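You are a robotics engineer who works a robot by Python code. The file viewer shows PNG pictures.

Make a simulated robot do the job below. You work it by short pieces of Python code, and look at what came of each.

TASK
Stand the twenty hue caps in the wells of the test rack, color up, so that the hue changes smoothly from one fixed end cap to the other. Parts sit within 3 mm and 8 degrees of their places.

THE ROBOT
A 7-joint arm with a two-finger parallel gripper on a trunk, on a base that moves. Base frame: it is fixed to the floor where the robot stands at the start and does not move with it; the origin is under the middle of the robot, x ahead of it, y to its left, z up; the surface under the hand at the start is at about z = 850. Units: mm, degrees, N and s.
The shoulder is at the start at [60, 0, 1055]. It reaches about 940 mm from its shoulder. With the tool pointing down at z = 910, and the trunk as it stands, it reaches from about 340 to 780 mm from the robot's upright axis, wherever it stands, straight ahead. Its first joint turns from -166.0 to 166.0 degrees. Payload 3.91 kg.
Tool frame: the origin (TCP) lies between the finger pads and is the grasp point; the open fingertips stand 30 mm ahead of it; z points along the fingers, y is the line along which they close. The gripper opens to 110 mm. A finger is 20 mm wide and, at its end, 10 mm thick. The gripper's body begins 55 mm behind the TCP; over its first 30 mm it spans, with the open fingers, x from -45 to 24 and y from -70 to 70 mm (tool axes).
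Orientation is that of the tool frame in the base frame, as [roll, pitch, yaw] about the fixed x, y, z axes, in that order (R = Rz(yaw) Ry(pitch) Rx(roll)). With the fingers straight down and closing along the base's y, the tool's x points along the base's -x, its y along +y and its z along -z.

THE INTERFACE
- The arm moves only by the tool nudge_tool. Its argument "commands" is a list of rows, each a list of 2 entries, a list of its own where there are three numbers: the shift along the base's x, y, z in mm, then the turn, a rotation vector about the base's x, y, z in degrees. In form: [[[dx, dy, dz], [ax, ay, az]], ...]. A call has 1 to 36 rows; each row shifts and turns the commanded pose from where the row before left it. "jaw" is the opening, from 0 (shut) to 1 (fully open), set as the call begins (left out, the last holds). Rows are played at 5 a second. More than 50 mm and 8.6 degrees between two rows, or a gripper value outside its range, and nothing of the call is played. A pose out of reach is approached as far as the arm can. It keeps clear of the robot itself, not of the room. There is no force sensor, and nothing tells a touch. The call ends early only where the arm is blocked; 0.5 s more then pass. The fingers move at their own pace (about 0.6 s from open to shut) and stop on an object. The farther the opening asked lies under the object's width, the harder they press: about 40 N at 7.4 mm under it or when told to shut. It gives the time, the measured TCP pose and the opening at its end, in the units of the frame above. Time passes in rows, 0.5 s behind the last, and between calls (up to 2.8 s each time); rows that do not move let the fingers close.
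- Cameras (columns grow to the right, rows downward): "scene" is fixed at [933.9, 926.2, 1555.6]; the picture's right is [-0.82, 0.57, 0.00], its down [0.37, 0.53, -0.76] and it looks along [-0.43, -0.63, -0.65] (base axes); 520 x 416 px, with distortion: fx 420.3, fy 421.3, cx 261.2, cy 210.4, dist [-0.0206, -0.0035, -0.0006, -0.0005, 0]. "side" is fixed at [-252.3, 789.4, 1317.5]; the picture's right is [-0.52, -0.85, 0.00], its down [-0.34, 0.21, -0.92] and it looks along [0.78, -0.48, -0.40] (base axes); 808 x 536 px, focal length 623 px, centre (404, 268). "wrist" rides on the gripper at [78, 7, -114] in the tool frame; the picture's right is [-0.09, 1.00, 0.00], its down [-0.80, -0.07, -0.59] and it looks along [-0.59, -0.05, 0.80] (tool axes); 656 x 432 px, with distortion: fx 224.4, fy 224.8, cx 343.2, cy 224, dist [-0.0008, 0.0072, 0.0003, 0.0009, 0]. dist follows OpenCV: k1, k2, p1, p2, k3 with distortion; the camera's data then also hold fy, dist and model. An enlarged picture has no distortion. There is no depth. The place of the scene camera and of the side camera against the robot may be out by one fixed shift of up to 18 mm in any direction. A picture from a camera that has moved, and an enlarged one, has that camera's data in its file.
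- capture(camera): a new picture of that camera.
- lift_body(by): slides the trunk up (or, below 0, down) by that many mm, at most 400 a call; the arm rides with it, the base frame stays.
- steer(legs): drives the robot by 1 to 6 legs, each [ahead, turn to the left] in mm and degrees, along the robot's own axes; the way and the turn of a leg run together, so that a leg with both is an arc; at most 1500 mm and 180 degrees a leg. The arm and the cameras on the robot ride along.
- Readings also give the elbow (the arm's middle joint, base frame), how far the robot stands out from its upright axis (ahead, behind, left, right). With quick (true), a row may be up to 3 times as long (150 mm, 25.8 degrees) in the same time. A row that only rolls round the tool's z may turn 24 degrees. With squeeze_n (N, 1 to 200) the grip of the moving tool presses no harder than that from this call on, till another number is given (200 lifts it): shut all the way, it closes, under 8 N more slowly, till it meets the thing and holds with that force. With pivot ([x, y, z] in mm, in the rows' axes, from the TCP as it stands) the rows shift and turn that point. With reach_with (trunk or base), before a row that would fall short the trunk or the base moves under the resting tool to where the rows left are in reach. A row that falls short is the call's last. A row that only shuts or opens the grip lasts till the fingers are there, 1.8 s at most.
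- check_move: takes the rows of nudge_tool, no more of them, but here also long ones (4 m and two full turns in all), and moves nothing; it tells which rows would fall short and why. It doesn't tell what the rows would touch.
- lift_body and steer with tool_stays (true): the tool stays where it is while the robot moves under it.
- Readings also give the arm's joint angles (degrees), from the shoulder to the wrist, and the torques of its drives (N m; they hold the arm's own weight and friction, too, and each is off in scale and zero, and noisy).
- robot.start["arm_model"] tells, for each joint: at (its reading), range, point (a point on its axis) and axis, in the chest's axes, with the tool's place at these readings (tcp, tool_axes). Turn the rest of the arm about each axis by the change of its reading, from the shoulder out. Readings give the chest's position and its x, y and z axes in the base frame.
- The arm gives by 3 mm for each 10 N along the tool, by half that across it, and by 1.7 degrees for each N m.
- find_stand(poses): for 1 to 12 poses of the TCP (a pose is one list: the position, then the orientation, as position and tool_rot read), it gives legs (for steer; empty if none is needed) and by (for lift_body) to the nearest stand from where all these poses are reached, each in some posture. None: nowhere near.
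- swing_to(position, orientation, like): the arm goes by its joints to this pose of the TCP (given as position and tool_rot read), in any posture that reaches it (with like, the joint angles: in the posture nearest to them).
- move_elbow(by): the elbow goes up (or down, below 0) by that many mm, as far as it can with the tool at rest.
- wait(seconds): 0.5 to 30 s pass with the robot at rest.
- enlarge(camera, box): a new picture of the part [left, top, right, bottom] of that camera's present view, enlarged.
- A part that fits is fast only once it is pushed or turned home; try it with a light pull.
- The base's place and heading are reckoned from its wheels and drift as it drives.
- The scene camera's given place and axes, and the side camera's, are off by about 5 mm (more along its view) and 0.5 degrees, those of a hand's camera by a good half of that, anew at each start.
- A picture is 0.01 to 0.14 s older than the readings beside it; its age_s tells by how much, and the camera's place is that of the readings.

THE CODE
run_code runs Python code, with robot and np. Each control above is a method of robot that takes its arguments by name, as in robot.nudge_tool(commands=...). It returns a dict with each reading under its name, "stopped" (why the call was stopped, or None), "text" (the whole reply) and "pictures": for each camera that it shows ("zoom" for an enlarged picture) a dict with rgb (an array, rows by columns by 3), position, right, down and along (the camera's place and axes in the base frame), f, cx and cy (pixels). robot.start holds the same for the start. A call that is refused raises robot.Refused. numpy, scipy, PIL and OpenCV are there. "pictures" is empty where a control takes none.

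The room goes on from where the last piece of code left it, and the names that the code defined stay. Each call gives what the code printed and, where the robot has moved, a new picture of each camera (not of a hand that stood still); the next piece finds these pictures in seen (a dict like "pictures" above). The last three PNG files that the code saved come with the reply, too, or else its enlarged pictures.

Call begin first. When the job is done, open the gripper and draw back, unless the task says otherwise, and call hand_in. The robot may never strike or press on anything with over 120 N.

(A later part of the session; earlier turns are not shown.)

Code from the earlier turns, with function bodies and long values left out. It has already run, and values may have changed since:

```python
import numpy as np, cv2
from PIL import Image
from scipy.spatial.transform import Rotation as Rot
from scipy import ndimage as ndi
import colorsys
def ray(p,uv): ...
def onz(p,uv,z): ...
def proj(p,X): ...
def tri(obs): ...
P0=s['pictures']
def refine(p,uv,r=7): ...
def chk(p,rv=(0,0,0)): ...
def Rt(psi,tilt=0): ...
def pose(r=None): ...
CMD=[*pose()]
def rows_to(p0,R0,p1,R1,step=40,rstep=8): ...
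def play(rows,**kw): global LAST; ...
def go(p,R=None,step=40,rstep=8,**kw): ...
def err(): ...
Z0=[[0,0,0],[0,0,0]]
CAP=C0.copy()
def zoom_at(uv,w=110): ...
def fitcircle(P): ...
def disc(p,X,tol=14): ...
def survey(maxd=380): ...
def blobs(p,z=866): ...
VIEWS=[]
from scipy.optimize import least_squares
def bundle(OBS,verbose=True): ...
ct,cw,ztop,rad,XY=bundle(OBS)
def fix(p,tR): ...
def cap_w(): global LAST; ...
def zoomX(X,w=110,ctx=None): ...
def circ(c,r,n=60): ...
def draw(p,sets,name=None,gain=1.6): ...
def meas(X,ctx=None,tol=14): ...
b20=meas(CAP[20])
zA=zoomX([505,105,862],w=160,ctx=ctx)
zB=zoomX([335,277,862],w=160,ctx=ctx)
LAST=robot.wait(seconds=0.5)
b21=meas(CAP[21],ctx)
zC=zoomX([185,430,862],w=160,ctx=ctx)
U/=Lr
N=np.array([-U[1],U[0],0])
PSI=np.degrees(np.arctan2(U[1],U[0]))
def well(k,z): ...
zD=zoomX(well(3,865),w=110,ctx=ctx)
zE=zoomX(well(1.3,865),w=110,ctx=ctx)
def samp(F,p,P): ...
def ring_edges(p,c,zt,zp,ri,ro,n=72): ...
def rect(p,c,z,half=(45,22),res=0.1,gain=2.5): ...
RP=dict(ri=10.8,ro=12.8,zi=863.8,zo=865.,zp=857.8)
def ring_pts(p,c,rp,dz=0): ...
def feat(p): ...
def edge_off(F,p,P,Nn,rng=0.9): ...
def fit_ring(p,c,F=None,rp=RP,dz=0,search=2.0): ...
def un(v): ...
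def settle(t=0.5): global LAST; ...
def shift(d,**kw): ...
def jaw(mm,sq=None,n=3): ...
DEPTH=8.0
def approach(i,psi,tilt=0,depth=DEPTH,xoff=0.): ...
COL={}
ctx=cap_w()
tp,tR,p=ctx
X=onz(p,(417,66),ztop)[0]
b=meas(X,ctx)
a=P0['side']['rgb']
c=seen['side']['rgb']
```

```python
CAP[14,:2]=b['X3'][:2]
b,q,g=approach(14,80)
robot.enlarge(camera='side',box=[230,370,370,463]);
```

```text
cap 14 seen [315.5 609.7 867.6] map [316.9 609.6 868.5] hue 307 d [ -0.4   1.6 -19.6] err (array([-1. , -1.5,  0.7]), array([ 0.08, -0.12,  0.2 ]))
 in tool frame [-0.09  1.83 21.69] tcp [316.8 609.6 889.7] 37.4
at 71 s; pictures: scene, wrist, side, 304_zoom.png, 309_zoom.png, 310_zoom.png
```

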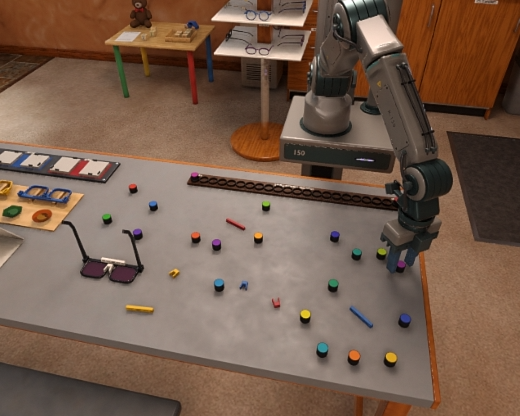

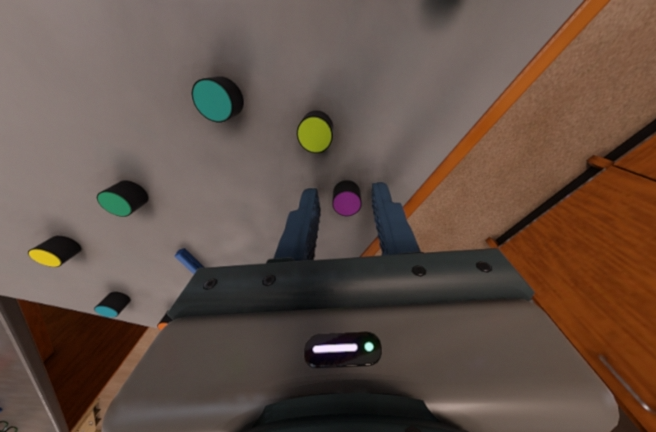

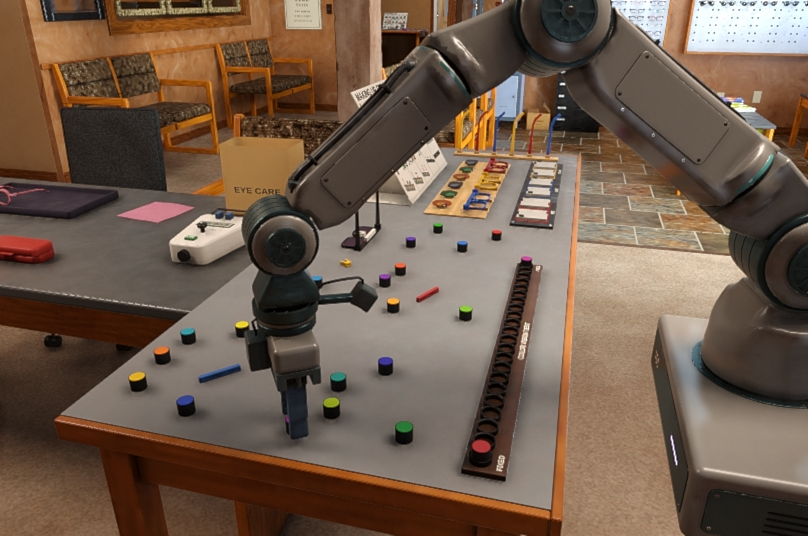

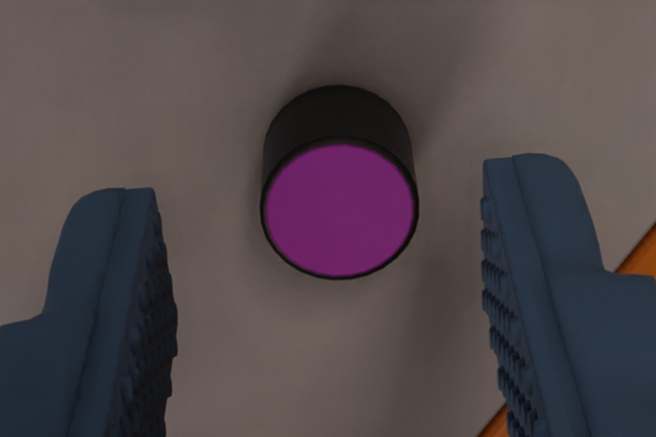

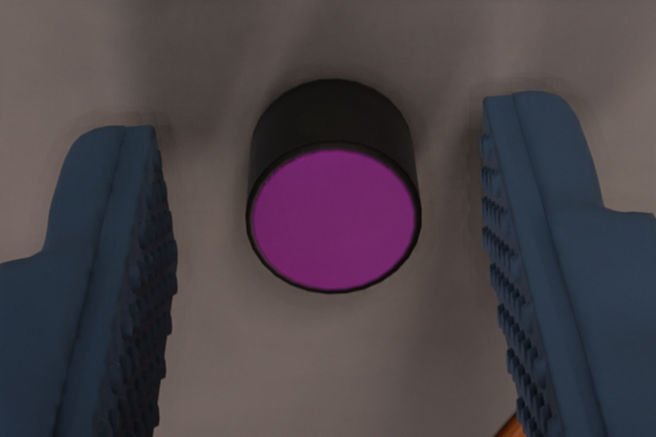

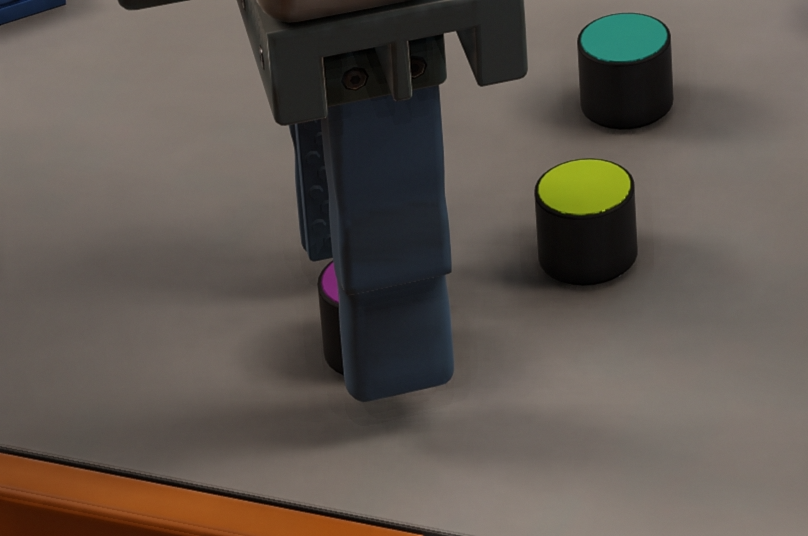

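```python
def inhand(q0):
    ctx=cap_w();tp,tR,_=ctx;b=meas(tp+tR@q0,ctx)
    if b is None: return None,None,ctx
    return b,tR.T@(b['X3']-tp),ctx
jaw(0,sq=15,n=6);print(LAST['finger_gap'],LAST['position'])
b,q1,ctx=inhand(g);print(q1.round(2))
shift([0,0,30],step=15);settle()
b,q2,ctx=inhand(g);print(q2.round(2),LAST['finger_gap'],b['sd'])
draw(b['pic'],[(circ(b['X3'],10.5),(255,255,0)),(circ(b['X3']-[0,0,18],10.5),(0,255,0))],'a.png',gain=2);
robot.enlarge(camera='side',box=[230,350,370,443]);
```

```text
19.8 [317.3, 609.5, 889.6]
Traceback (most recent call last):
  File "code20", line 7, in <module>
    b,q1,ctx=inhand(g);print(q1.round(2))
                             ^^^^^^^^
AttributeError: 'NoneType' object has no attribute 'round'
at 74 s; pictures: scene, wrist, side, 314_zoom.png
```

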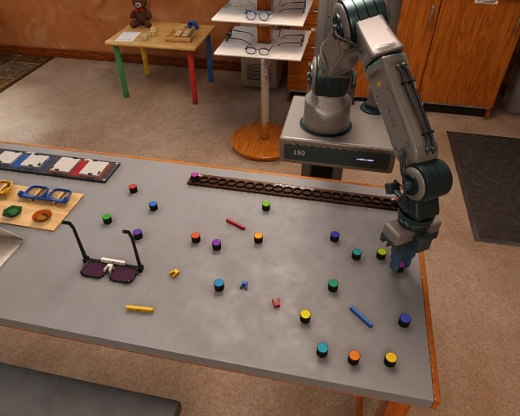

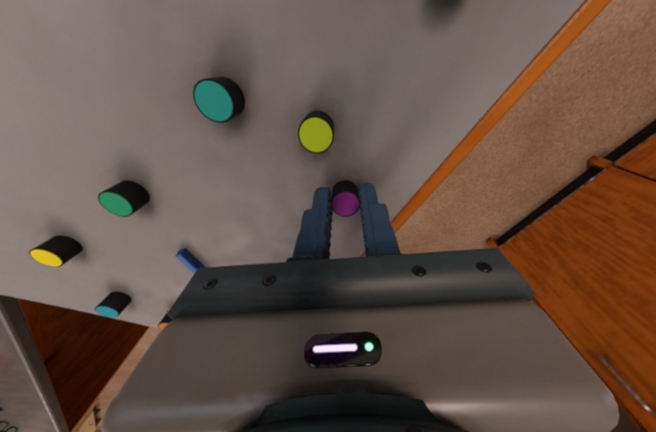

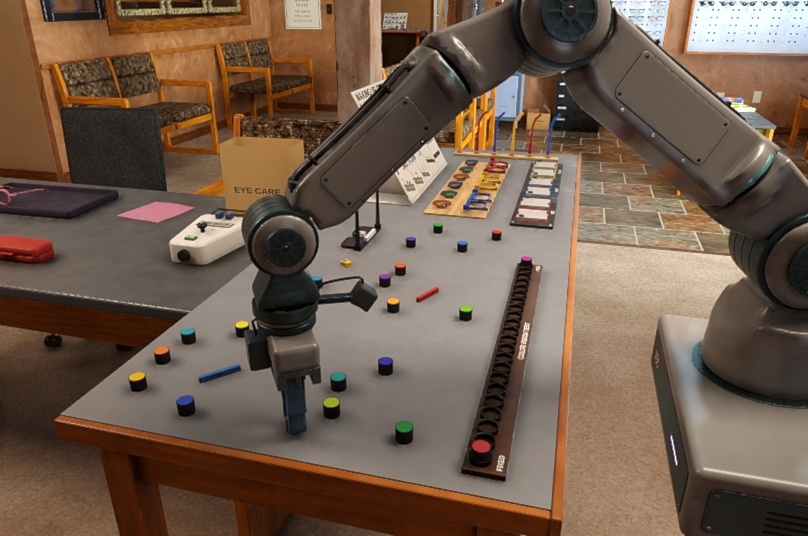

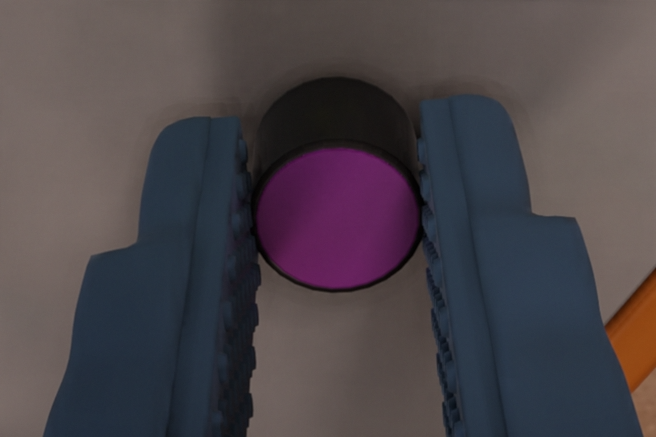

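```python
def disc2(p,X,col,search=3.0):
    im=cv2.GaussianBlur(p['rgb'].astype(np.float32),(0,0),1.0)
    d=col-col.mean();F=((im-im.mean(2,keepdims=True))@d)/(d@d)
    a=np.linspace(0,2*np.pi,90,endpoint=False);e=np.c_[np.cos(a),np.sin(a),0*a];c=np.array(X,float);r=rad
    gq=np.arange(-search,search+.01,0.4);S=np.array([[u,v,0] for u in gq for v in gq]);e3=e[::3]
    Q=(c+S[:,None,:]+0*e3[None]).reshape(-1,3);E=np.tile(e3,(len(S),1))
    sc_=np.nan_to_num(samp(F,p,Q+(r-0.5)*E)-samp(F,p,Q+(r+0.5)*E)).reshape(len(S),-1).sum(1);c=c+S[sc_.argmax()]
    for it in range(3):
        dd,w=edge_off(-F,p,c+r*e,e,0.8);A=np.c_[e[:,:2],np.ones(len(e))];w0=np.clip(w/(np.percentile(w,50)+1e-9),0,1)**2;ww=w0
        for _ in range(4):
            x=np.linalg.solve(A.T@(A*ww[:,None])+1e-3*np.eye(3),A.T@(ww*dd));er=dd-A@x;ww=w0/(1+(er/0.1)**2)
        c[:2]+=x[:2];r+=x[2]
    val=float(np.nanmean(samp(F,p,c+0.7*r*e)))
    return dict(X=c,r=r,n=float(ww.sum()),sd=float(np.sqrt((ww*er**2).sum()/ww.sum())),val=val,pic=p)
# radius of the disc as this finder sees it, from pictures already taken
for bb in (b20,b21):
    o=disc2(bb['pic'],bb['X'],bb['col']);print(bb['r'],o['r'],o['X']-bb['X'],o['n'],o['sd'],o['val'])
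rad2=rad+np.mean([disc2(bb['pic'],bb['X'],bb['col'])['r']-bb['r'] for bb in (b20,b21)]);print(rad2)
def meas2(X,col,ctx=None,z=None,search=3.0):
    z=z or zoomX(X,ctx=ctx);o=disc2(z,X,col,search)
    if o['n']<40 or o['val']<0.3 or abs(o['r']-rad2)>0.6: print('disc poor',o['n'],o['val'],o['r']);return None
    o['X3']=z['position']+(o['X']-z['position'])*rad2/o['r'];return o
def inhand(i,q0):
    ctx=cap_w();tp,tR,_=ctx;b=meas2(tp+tR@q0,COL[i],ctx)
    if b is None: return None,None,ctx
    return b,tR.T@(b['X3']-tp),ctx
b,q1,ctx=inhand(14,g);print(q1.round(2),b['n'],b['sd'])
shift([0,0,30],step=15);settle()
b,q2,ctx=inhand(14,g);print(q2.round(2),LAST['finger_gap'],b['n'],b['sd'])
draw(b['pic'],[(circ(b['X3'],10.5),(255,255,0)),(circ(b['X3']-[0,0,18],10.5),(0,255,0))],'a.png',gain=2);
```

```text
9.626080548233665 9.683143531645287 [ 0.03104517 -0.01913569  0.        ] 77.89813261026157 0.014734127435540293 1.0005251169204712
9.629213517189433 9.665580635623675 [ 0.00578374 -0.00016262  0.        ] 85.28363711441388 0.01299663814269468 1.003684401512146
9.635263321895495
[ 0.06  0.77 21.32] 67.62246224846797 0.026998809911223783
[-0.71 -0.26 20.08] 19.8 66.9577382843257 0.028490111935017513
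at 76 s; pictures: scene, wrist, side, a.png
```

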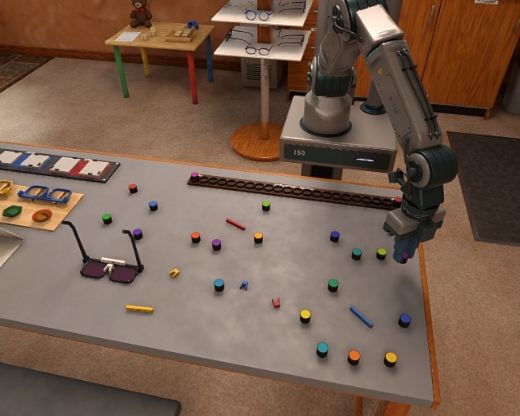

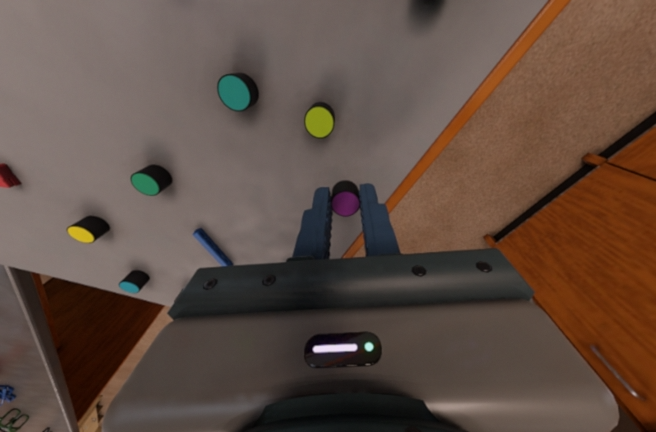

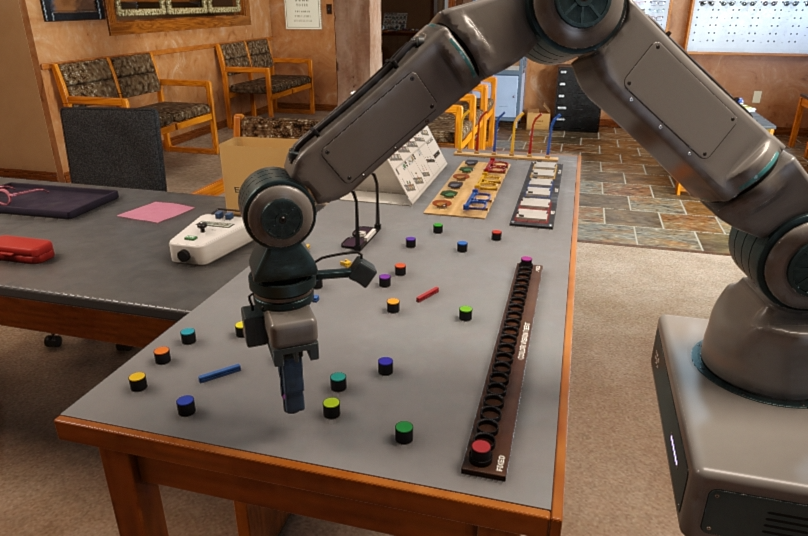

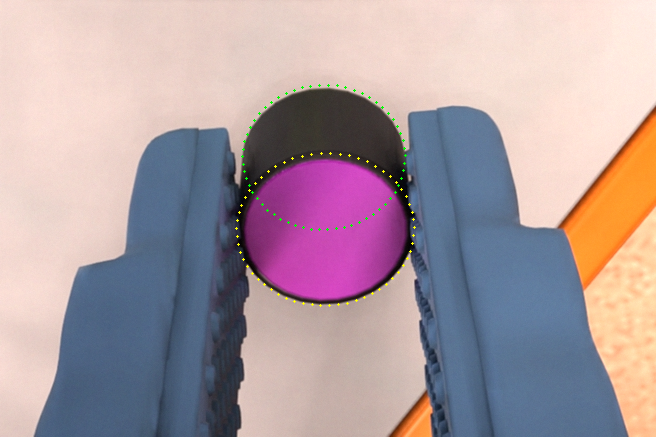

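```python
rel=np.array([tR.T@(p['position']-tp) for tp,tR,p in VIEWS]);print(rel.round(1).T,rel.mean(0),rel.std(0))
Rs=Rot.from_matrix([tR.T@np.array([p['right'],p['down'],p['along']]).T for tp,tR,p in VIEWS]);Rm=Rs.mean()
print(Rm.as_matrix().T.round(4),(Rs*Rm.inv()).as_rotvec(degrees=True).std(0))
for _ in range(3):
    p=robot.capture(camera='wrist')['pictures']['wrist'];z=zoom_at((345,200));print(p['position'],p['along'],z['position'],z['along'],settle()['position'],LAST['tool_rot'])
```

```text
[[  77.4   77.4   79.2   77.9   77.2   79.4   78.6   77.2   78.5   77.5
    76.8   76.9   76.8   77.9   78.4   76.8   77.6   77.3]
 [   7.8    8.5    7.3    6.     7.2    7.2    6.2    6.3    6.     4.3
     6.9    6.9    5.8    6.9    5.2    8.     8.     8.8]
 [-114.  -116.  -115.  -114.6 -113.9 -115.8 -114.  -114.8 -116.1 -115.4
  -114.3 -113.6 -115.1 -117.4 -114.9 -115.  -114.3 -115.2]] [  77.71248652    6.8441588  -114.96243702] [0.78884067 1.12249368 0.90919248]
[[-8.820e-02  9.961e-01  3.000e-04]
 [-8.009e-01 -7.070e-02 -5.946e-01]
 [-5.922e-01 -5.260e-02  8.041e-01]] [0.11048666 0.11795015 0.13925347]
[ 295.4  533.7 1033.9] [ 0.1552  0.5755 -0.8029] [ 295.4  533.7 1033.9] [ 0.1552  0.5755 -0.8029] [316.4, 609.8, 918.6] [-179.9, 0.0, -99.9]
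[ 295.4  533.7 1033.9] [ 0.1552  0.5755 -0.803 ] [ 295.4  533.7 1033.9] [ 0.1552  0.5755 -0.803 ] [316.4, 609.8, 918.6] [-179.9, 0.0, -99.9]
[ 295.4  533.7 1033.9] [ 0.1552  0.5755 -0.8029] [ 295.4  533.7 1033.9] [ 0.1552  0.5755 -0.8029] [316.4, 609.8, 918.6] [-179.9, 0.0, -99.9]
at 77 s; pictures: scene, wrist, side, 324_zoom.png, 327_zoom.png, 330_zoom.png
```

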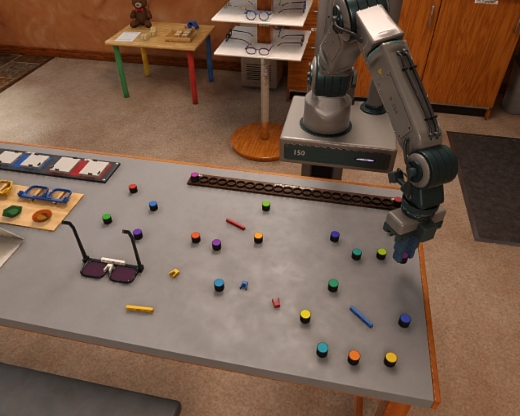

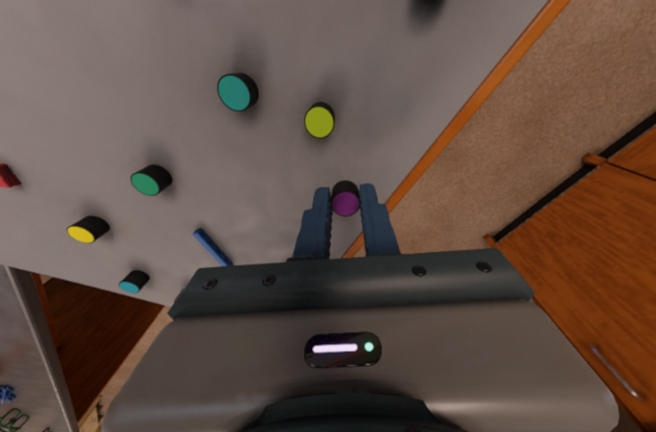

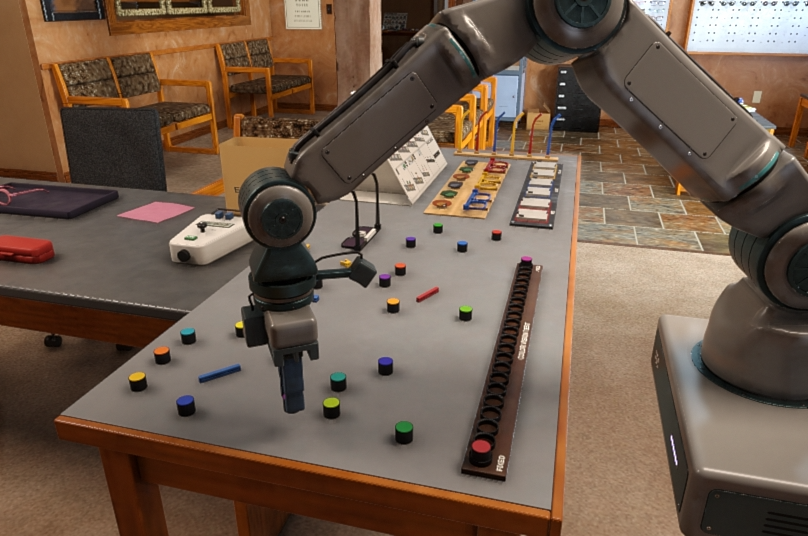

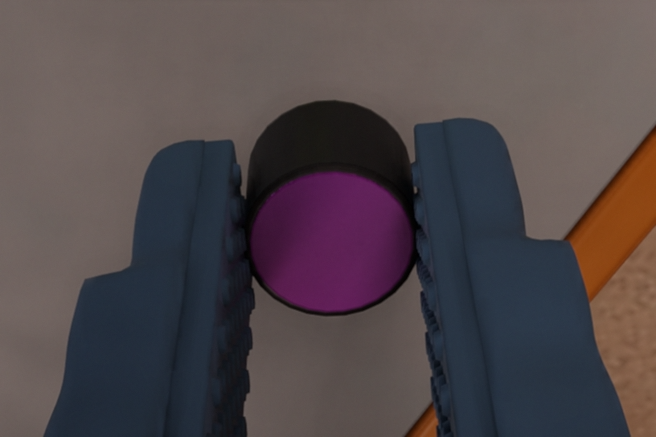

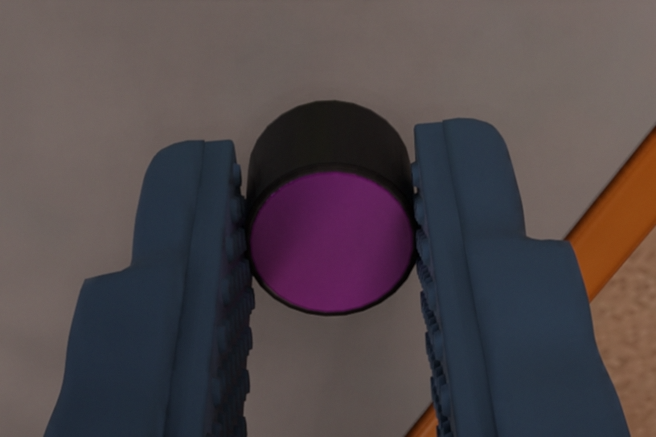

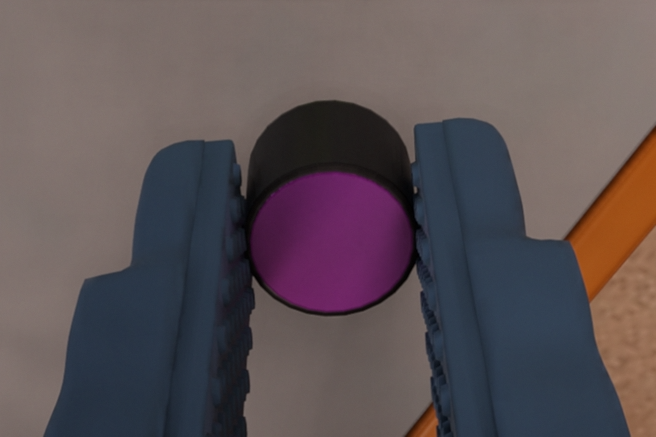

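```python
REL0=np.array([77.8,6.9,-114.5]);RM=Rm.as_matrix()
def cap_w():
    p=robot.capture(camera='wrist')['pictures']['wrist']
    tR=Rot.from_matrix(np.array([p['right'],p['down'],p['along']]).T@RM.T).as_matrix()
    return p['position']-tR@REL0,tR,fix(p,tR)
COL[21]=b21['col'];COL[20]=b20['col'];ZSEAT=875.8
def rack_fit(k,ctx,guess=np.zeros(3)):
    tp,tR,p=ctx;o=p['position'];obs=[];info=[]
    for j in (k-1,k-2,k-3):
        if j>=1:
            z=zoomX(well(j,862)+guess,ctx=ctx);c,inf=fit_ring(z,well(j,865)+guess*[1,1,0],search=3.0)
            info.append((j,inf['n'],inf['rms']))
            if inf['n']>30: obs.append(('ring',well(j,865),c))
        elif j==0:
            b=meas2(well(0,ZSEAT)+guess,COL[21],ctx)
            if b: obs.append(('disc',well(0,ZSEAT),b['X3']));info.append((0,round(b['n'])))
    assert obs
    def tf(x,m): return o+Rot.from_rotvec(x[3:],degrees=True).apply(m+x[:3]-o)
    def f(x):
        res=[x[2]/0.9,*(x[3:]/0.1)]
        for kind,m,c in obs:
            q=tf(x,m);qq=o+(q-o)*(c[2]-o[2])/(q[2]-o[2]);res+=list((qq-c)[:2]/0.04)
            if kind=='disc': res.append((q[2]-c[2])/0.4)
        return np.array(res)
    sol=least_squares(f,np.zeros(6))
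    return tf(sol.x,well(k,865)),sol.x,float(np.abs(sol.fun).max()),info
def align_meas(i,k,q,axis_t,show=None):
    ctx=cap_w();tp,tR,p=ctx
    b=meas2(tp+tR@q,COL[i],ctx)
    if b is None: raise RuntimeError('held cap not seen')
    W,x,mx,info=rack_fit(k,ctx)
    bot=b['X3']+18*(tR@axis_t)
    e=W-bot
    if show: draw(b['pic'],[(circ(b['X3'],10.5),(255,255,0)),(circ(bot,10.5),(0,255,0)),(circ(W,12.8),(0,255,255)),(circ(W-[0,0,1.2],10.95),(255,0,255))],show,gain=2.5)
    return e,tR.T@(b['X3']-tp),(x[:3].round(1),round(mx,1),info)
b,q,ctx=inhand(14,g);axis_t=Rt(80).T@np.array([0,0,-1.]);print(q.round(2))
go([*CMD[0][:2],945]);RP_=Rt(PSI)
def over(k,q,h,R,axis_t): return well(k,865+h)-R@(q+18*axis_t)
t=over(20,q,4,RP_,axis_t)
go([*t[:2],945],RP_);go(t+[0,0,12],step=15);settle()
e,q,inf=align_meas(14,20,q,axis_t,'a.png');print(un(e),q.round(2),inf)
```

```text
[-1.23 -0.8  21.02]
[ -2.83   0.11 -15.3 ] [-1.62 -0.81 21.74] (array([0.3, 0.3, 0.8]), 1.0, [(19, 60.7, 0.04), (18, 59.5, 0.04), (17, 49.4, 0.05)])
at 83 s; pictures: scene, wrist, side, a.png
```

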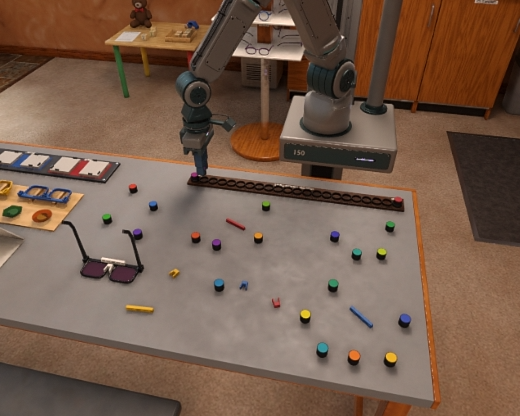

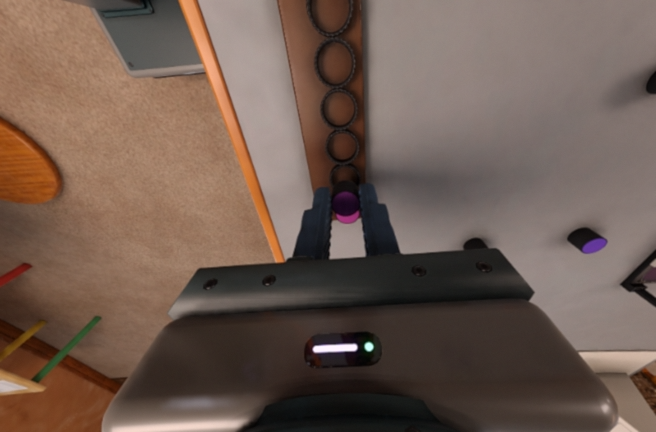

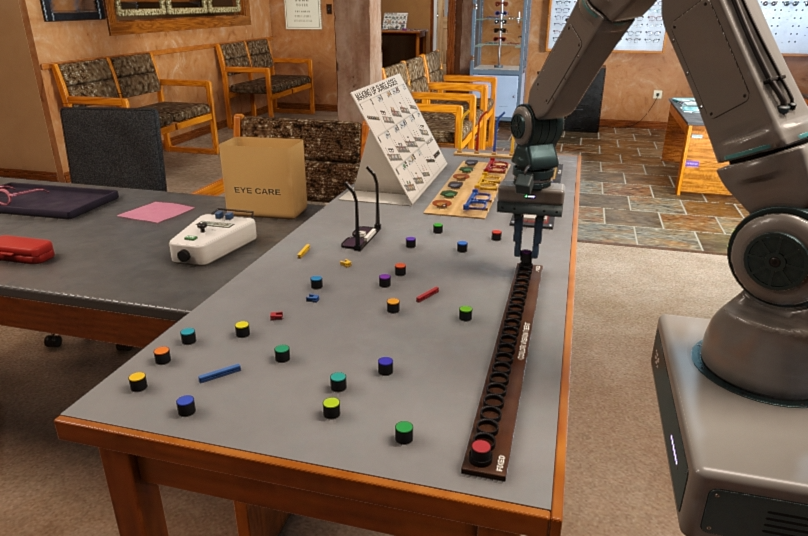

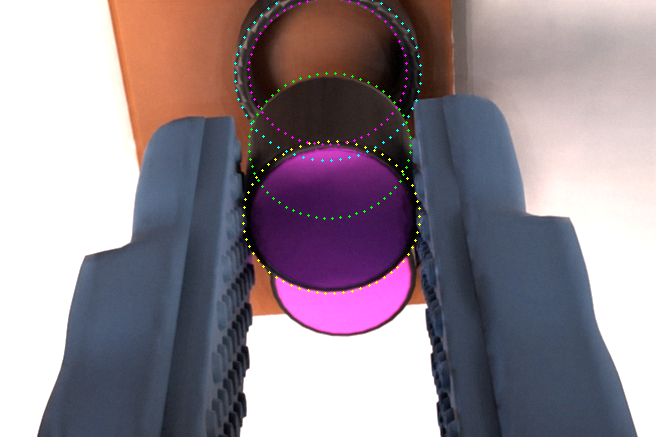

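```python
def align_meas(i,k,q,axis_t,show=None):
    ctx=cap_w();tp,tR,p=ctx
    b=meas2(tp+tR@q,COL[i],ctx)
    if b is None: raise RuntimeError('held cap not seen')
    o=tR.T@(p['position']-tp);qs=tR.T@(b['X3']-tp);qq=o+(qs-o)*(q[2]-o[2])/(qs[2]-o[2])   # depth in the hand is kept from the pick
    top=tp+tR@qq
    W,x,mx,info=rack_fit(k,ctx)
    bot=top+18*(tR@axis_t);e=W-bot
    if show is not None: show.append(draw(b['pic'],[(circ(top,10.5),(255,255,0)),(circ(bot,10.5),(0,255,0)),(circ(W,12.8),(0,255,255)),(circ(W-[0,0,1.2],10.95),(255,0,255))],gain=2.5))
    return e,qq,(round(float(qs[2]),1),x[:3].round(1),round(mx,1),[int(a[1]) for a in info],np.degrees(un(tR@axis_t*100)[:2]/100).round(2))
q=np.array([-1.3,-0.8,21.2]);S=[]
shift([e[0],e[1],0]);shift([0,0,e[2]+2.5],step=6);settle()
for it in range(4):
    e,q,inf=align_meas(14,20,q,axis_t,S);print(un(e),q.round(2),inf)
    if np.linalg.norm(e[:2])<0.2: break
    shift([e[0],e[1],0]);settle()
Image.fromarray(S[-1]).save('a.png')
```

```text
[ 0.77  0.3  -3.29] [-1.33 -0.79 21.2 ] (21.5, array([0.7, 0.8, 0.9]), 1.0, [62, 62, 50], array([-0.22, -0.08]))
[-0.23  0.04 -3.21] [-1.31 -0.81 21.2 ] (21.5, array([ 1. , -0.3,  0.2]), 0.7, [60, 60, 49], array([-0.18, -0.09]))
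[-0.22  0.04 -3.26] [-1.31 -0.8  21.2 ] (21.6, array([ 1. , -0.3,  0.2]), 0.7, [59, 61, 48], array([-0.18, -0.09]))
[ 0.71  0.2  -3.11] [-1.32 -0.8  21.2 ] (21.4, array([-0. , -0.6,  0.5]), 1.0, [59, 59, 50], array([-0.14, -0.01]))
at 89 s; pictures: scene, wrist, side, a.png
```

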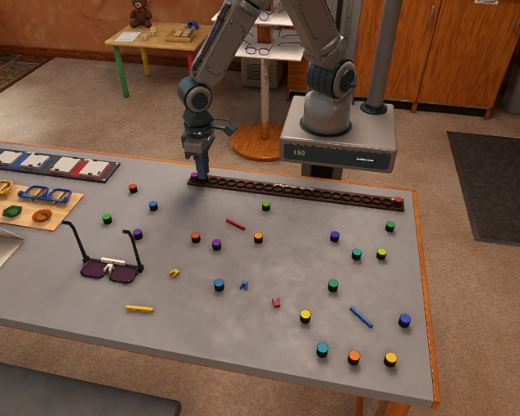

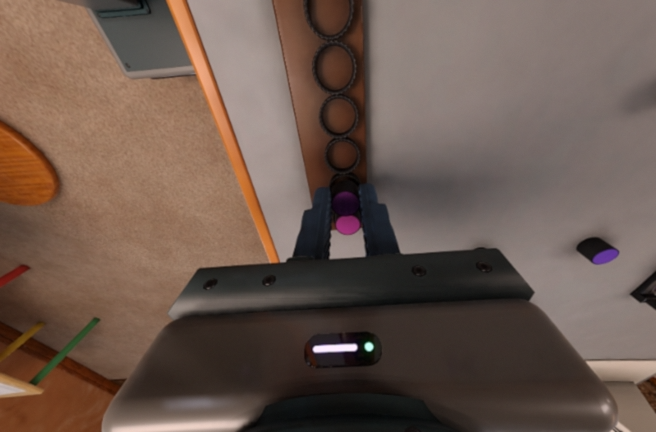

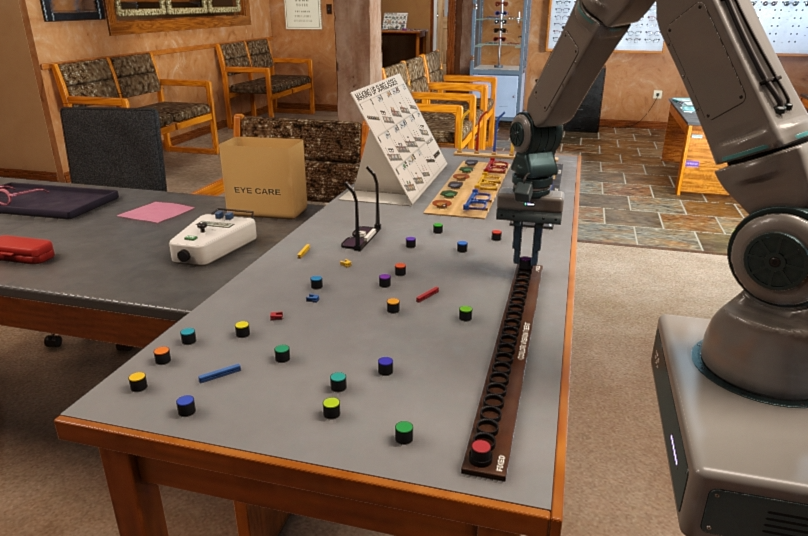

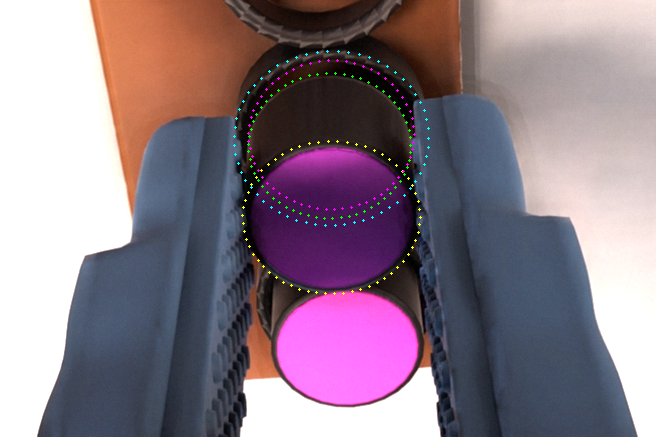

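```python
def centre(i,k,q,axis_t,tol=0.4,S=None,nmax=6):
    for it in range(nmax):
        e,q,inf=align_meas(i,k,q,axis_t,S);print('  e',un(e),q.round(2),inf)
        if np.linalg.norm(e[:2])<tol+0.05*it: return e,q
        shift([0.85*e[0],0.85*e[1],0]);settle()
    raise RuntimeError('not centred')
S=[]
e,q=centre(14,20,q,axis_t,S=S)
shift([0,0,e[2]-3],step=2);settle()
e,q,inf=align_meas(14,20,q,axis_t,S);print('half',un(e),q.round(2),inf,LAST['joint torques'])
Image.fromarray(np.hstack(S[-2:])).save('a.png')
```

```text
e [-0.29 -0.09 -3.  ] [-1.32 -0.8  21.2 ] (21.5, array([ 0.3, -0.4,  1. ]), 1.1, [60, 61, 49], array([-0.11, -0.06]))
half [-0.42 -0.14  2.52] [-1.32 -0.79 21.2 ] (21.4, array([-0.2,  0. , -0.2]), 0.9, [60, 59, 49], array([-0.2 , -0.07])) [-0.29, -17.54, -0.82, -5.05, 0.05, 0.02, -0.07]
at 90 s; pictures: scene, wrist, side, a.png
```

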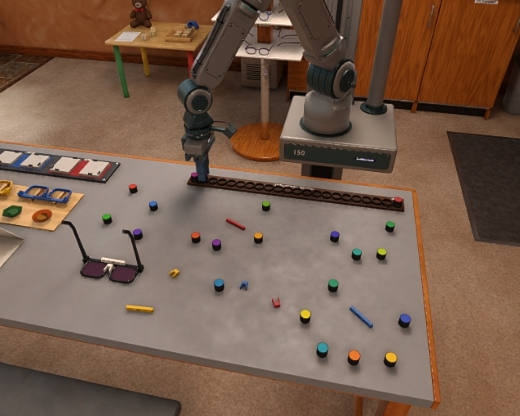

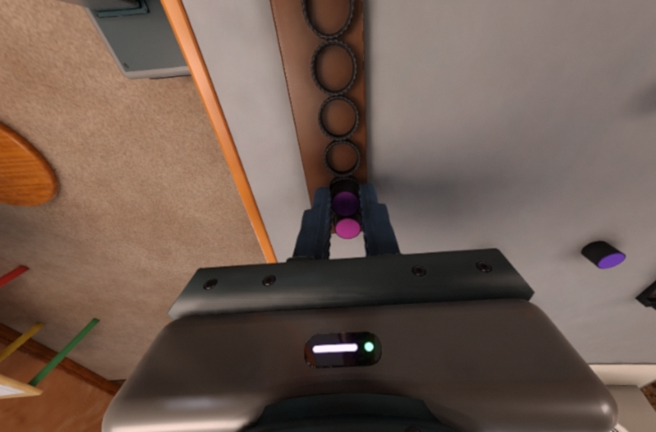

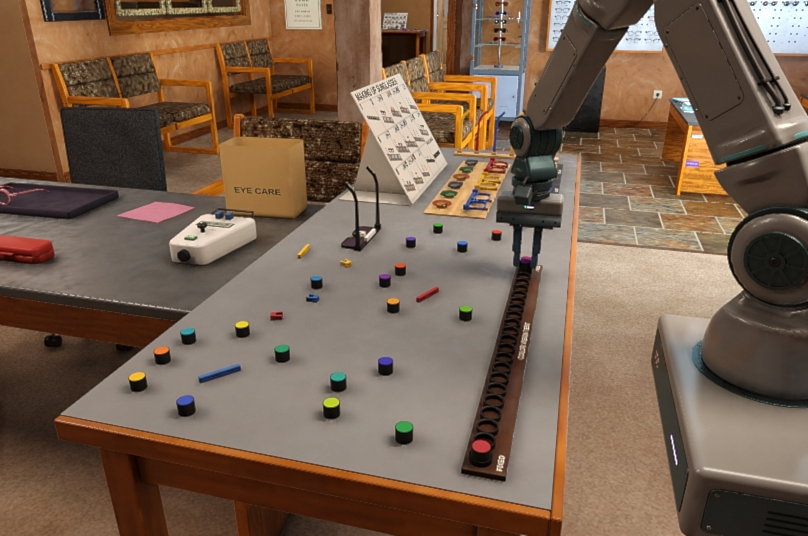

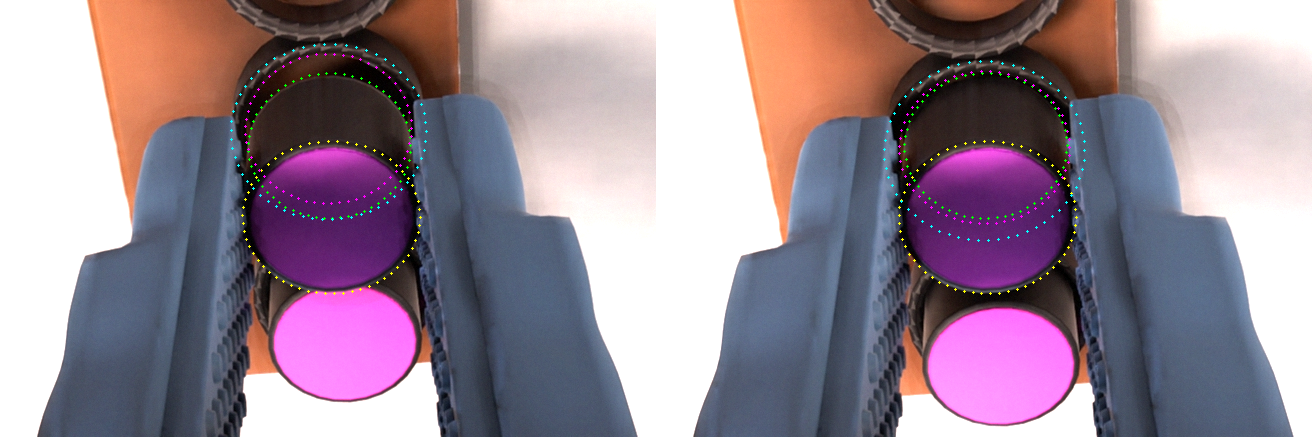

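```python
shift([0,0,e[2]-6.7],step=2);settle()
e,q,inf=align_meas(14,20,q,axis_t,S);print('down',un(e),q.round(2),inf,LAST['joint torques'])
jaw(32,n=3);shift([0,0,25],step=10);shift(-40*U+[0,0,10]);settle()
def seat(i,k,ctx=None):
    ctx=ctx or cap_w();b=meas2(well(k,ZSEAT),COL[i],ctx)
    W,x,mx,info=rack_fit(k,ctx)
    return un(b['X3']-W-[0,0,ZSEAT-865])
ctx=cap_w();print('seat',seat(14,20,ctx),'fixed',un(meas2(well(21,ZSEAT),COL[20],ctx)['X3']-meas2(well(20,ZSEAT),COL[14],ctx)['X3']))
z=zoomX(well(20,870),ctx=ctx);Image.fromarray(z['rgb']).save('a.png')
z=robot.enlarge(camera='scene',box=[165,145,255,217]);Image.fromarray(z['pictures']['zoom']['rgb']).save('b.png')
```

```text
down [-0.52 -0.23  7.41] [-1.32 -0.8  21.2 ] (21.4, array([-0.4,  1. ,  1. ]), 1.1, [60, 59, 48], array([-0.25,  0.03])) [-0.08, -17.4, -0.81, -5.01, 0.04, 0.07, -0.05]
seat [0.21 0.25 0.26] fixed [25.47 -0.29  0.24]
at 95 s; pictures: scene, wrist, side, a.png, b.png
```

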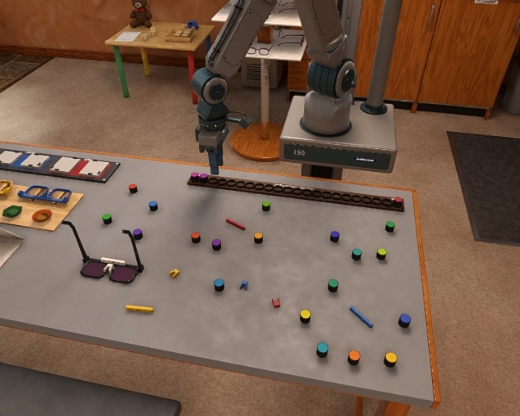

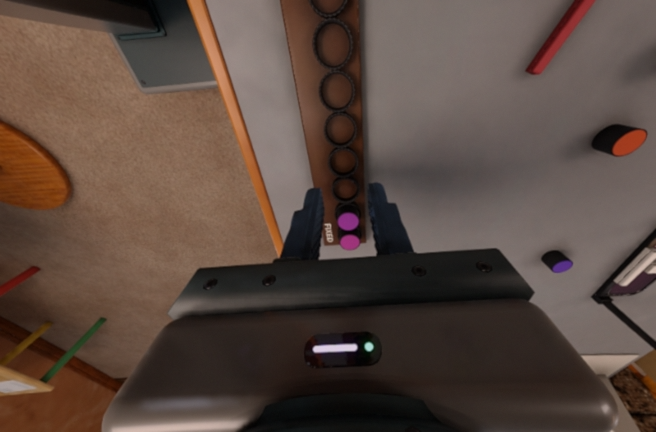

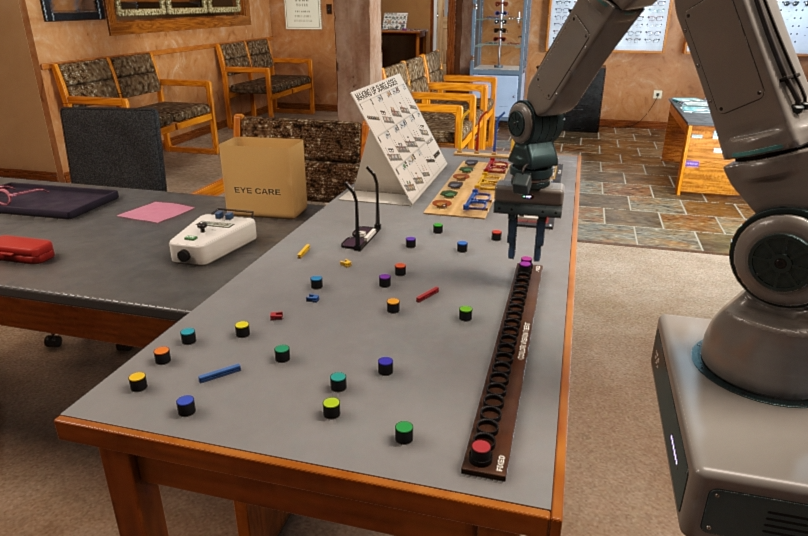

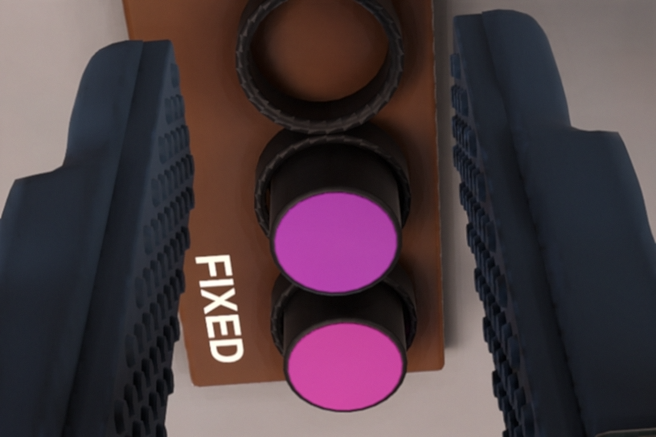

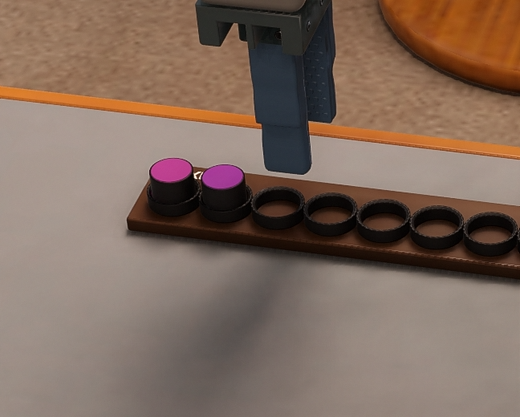

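```python
HUE={0:6,4:15,18:23,6:33,19:43,15:50,11:65,7:84,2:108,12:129,13:151,10:170,17:186,8:201,1:216,16:232,9:247,3:268,5:289,14:307}
def hue(c): return colorsys.rgb_to_hsv(*c)[0]*360
def pick(i,psi=45,tilt=0,depth=DEPTH,xoff=0.):
    R=Rt(psi,tilt);g=np.array([xoff,-0.8,30-depth]);tgt=CAP[i]-R@g
    if CMD[0][2]<944: go([*CMD[0][:2],945])
    go([*tgt[:2],945],R,jaw=38/110.)
    go(tgt+[0,0,20],step=20);settle()
    ctx=cap_w();b=meas(CAP[i],ctx);tp,tR,_=ctx
    if b is None: raise RuntimeError('cap %d not seen'%i)
    COL[i]=b['col'];h=hue(b['col']);assert abs((h-HUE[i]+180)%360-180)<5,h
    Xs=meas2(b['X'],COL[i],z=b['pic'])['X3'];d=Xs-R@g-tp
    assert abs(Xs[2]-ztop)<3 and np.linalg.norm(d[:2])<12,(Xs,d)
    shift([d[0],d[1],0]);shift([0,0,d[2]],step=10);settle()
    for it in range(3):
        b,q,ctx=inhand(i,g);dd=ctx[1]@(q-g)
        if np.abs(q-g).max()<1.0 or it==2: break
        shift(dd);settle()
    assert np.abs(q-g).max()<2,q
    axis_t=ctx[1].T@np.array([0,0,-1.]);q0=q
    jaw(0,sq=15,n=5);gap=LAST['finger_gap'];assert 18.5<gap<22,gap
    shift([0,0,20],step=10);go([*CMD[0][:2],945]);settle()
    b,q,ctx=inhand(i,q0)
    assert b is not None and np.abs(q-q0).max()<2.5 and 18.5<LAST['finger_gap']<22,(q,q0)
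    print('pick',i,'hue %.0f'%h,'q0',q0.round(2),'q',q.round(2),'gap',gap)
    q[2]=q0[2]
    return q,axis_t
def place(i,k,q,axis_t,R=None):
    R=RP_ if R is None else R
    t=over(k,q,4,R,axis_t);S=[]
    go([*t[:2],945],R);go(t+[0,0,10],step=15);settle()
    e,q,inf=align_meas(i,k,q,axis_t);assert np.linalg.norm(e[:2])<5 and -18<e[2]<-10,e
    shift([e[0],e[1],0]);shift([0,0,e[2]+2.5],step=6);settle()
    for it in range(7):
        e,q,inf=align_meas(i,k,q,axis_t,S)
        if np.linalg.norm(e[:2])<0.4+0.04*it: break
        shift([0.8*e[0],0.8*e[1],0]);settle()
    else: raise RuntimeError('not centred')
    print('  above',k,un(e),'tries',it,inf)
    shift([0,0,e[2]-3],step=2);settle()
    e,q2,inf=align_meas(i,k,q,axis_t,S);print('  half',un(e),'slip',(q2-q).round(2))
    Image.fromarray(np.hstack(S[-2:])).save('a.png')
    assert e[2]>1.8 and np.abs(q2-q).max()<0.5 and np.linalg.norm(e[:2])<1.0,'not entered'
    shift([0,0,e[2]-6.4],step=2);settle()
    e,q2,inf=align_meas(i,k,q,axis_t);print('  down',un(e),'slip',(q2-q).round(2))
    assert e[2]>4.5,'not down'
    jaw(32,n=3);shift([0,0,24],step=8);go([*CMD[0][:2],945]);settle()
    ctx=cap_w();st=seat(i,k,ctx);print('  seat',st)
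    Image.fromarray(zoomX(well(k,870),ctx=ctx)['rgb']).save('b.png')
    assert np.abs(st).max()<1.6
    DONE[k]=i
DONE={20:14}
q,ax=pick(5,45);place(5,19,q,ax)
```

```text
pick 5 hue 288 q0 [ 0.38 -1.23 21.97] q [ 0.69 -0.8  21.49] gap 20.0
  above 19 [-0.15  0.37 -2.38] tries 3 (21.8, array([-0.1,  0.3,  1.1]), 1.2, [62, 63, 50], array([-0.22, -0.1 ]))
  half [0.07 0.06 2.56] slip [0. 0. 0.]
  down [0.01 0.02 6.68] slip [-0.  0.  0.]
  seat [-0.21 -0.03 -0.13]
at 123 s; pictures: scene, wrist, side, a.png, b.png
```

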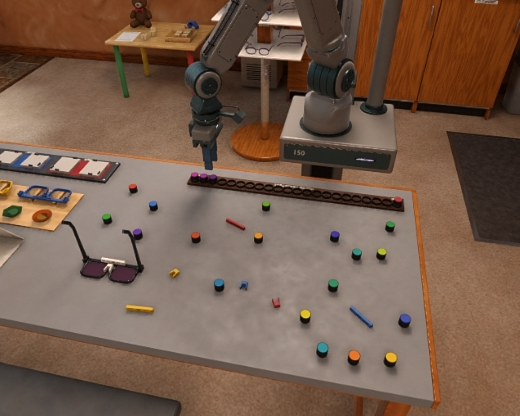

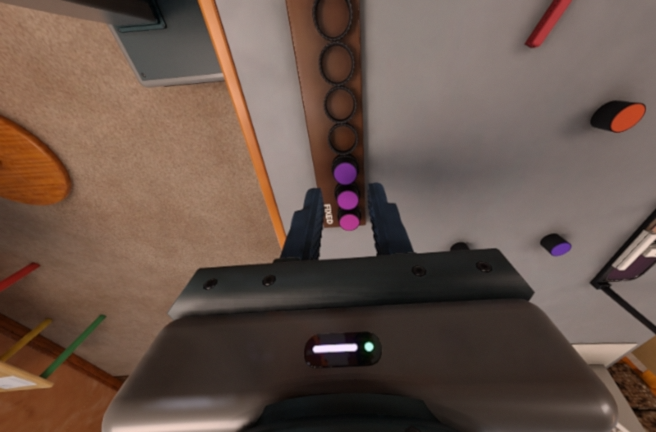

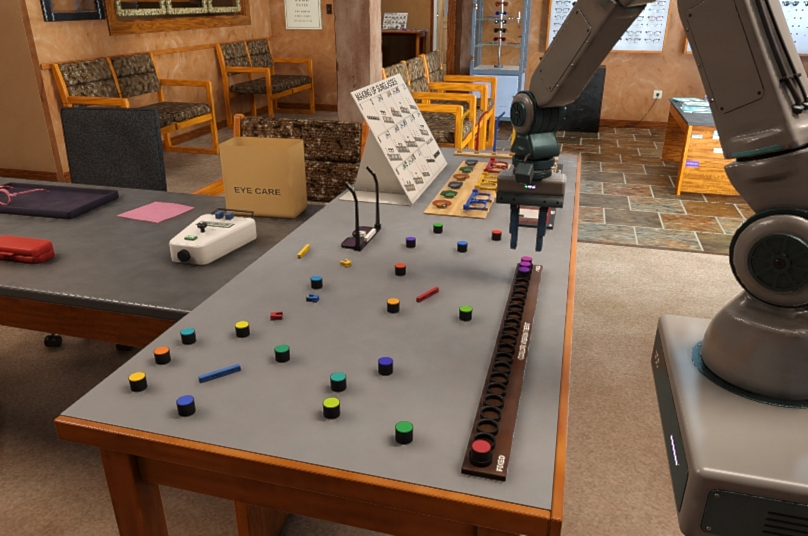

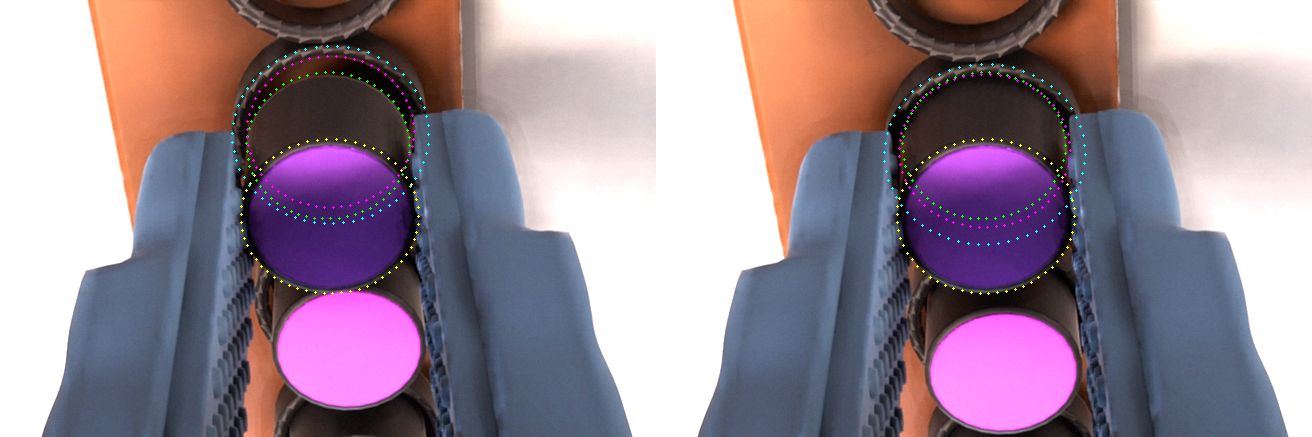

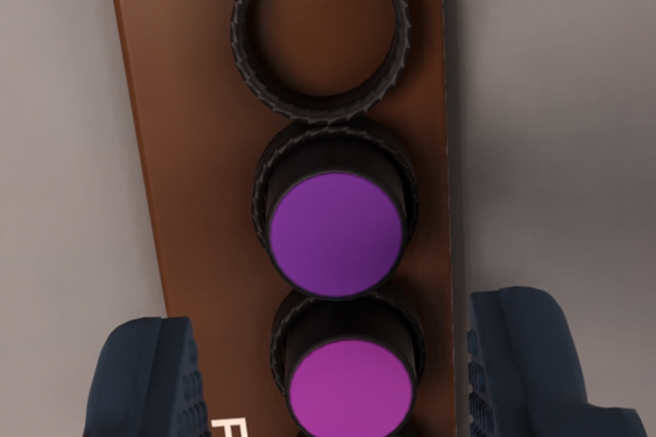

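```python
q,ax=pick(3,42);place(3,18,q,ax)
q,ax=pick(9,30);place(9,17,q,ax)
```

```text
pick 3 hue 267 q0 [ 0.22 -0.29 21.25] q [ 0.52 -0.74 20.6 ] gap 19.6
  above 18 [-0.46  0.09 -2.79] tries 3 (20.8, array([ 0.8, -0.9, -0.1]), 1.0, [60, 55, 50], array([ 0.18, -0.45]))
  half [ 0.04 -0.    2.82] slip [-0.01 -0.    0.  ]
  down [-0.02 -0.09  6.01] slip [-0.02 -0.01 -0.  ]
  seat [-0.06 -0.23 -0.2 ]
pick 9 hue 247 q0 [-0.04 -0.75 21.89] q [ 0.04 -0.83 21.63] gap 20.2
  above 17 [ 0.09  0.12 -1.82] tries 0 (21.4, array([1. , 0.3, 1. ]), 1.2, [61, 58, 50], array([0.13, 0.37]))
  half [ 0.15 -0.14  2.91] slip [-0.01 -0.01  0.  ]
  down [-0.1   0.49  5.87] slip [-0.01 -0.01  0.  ]
  seat [ 0.45 -0.23 -0.02]
at 172 s; pictures: scene, wrist, side, a.png, b.png
```

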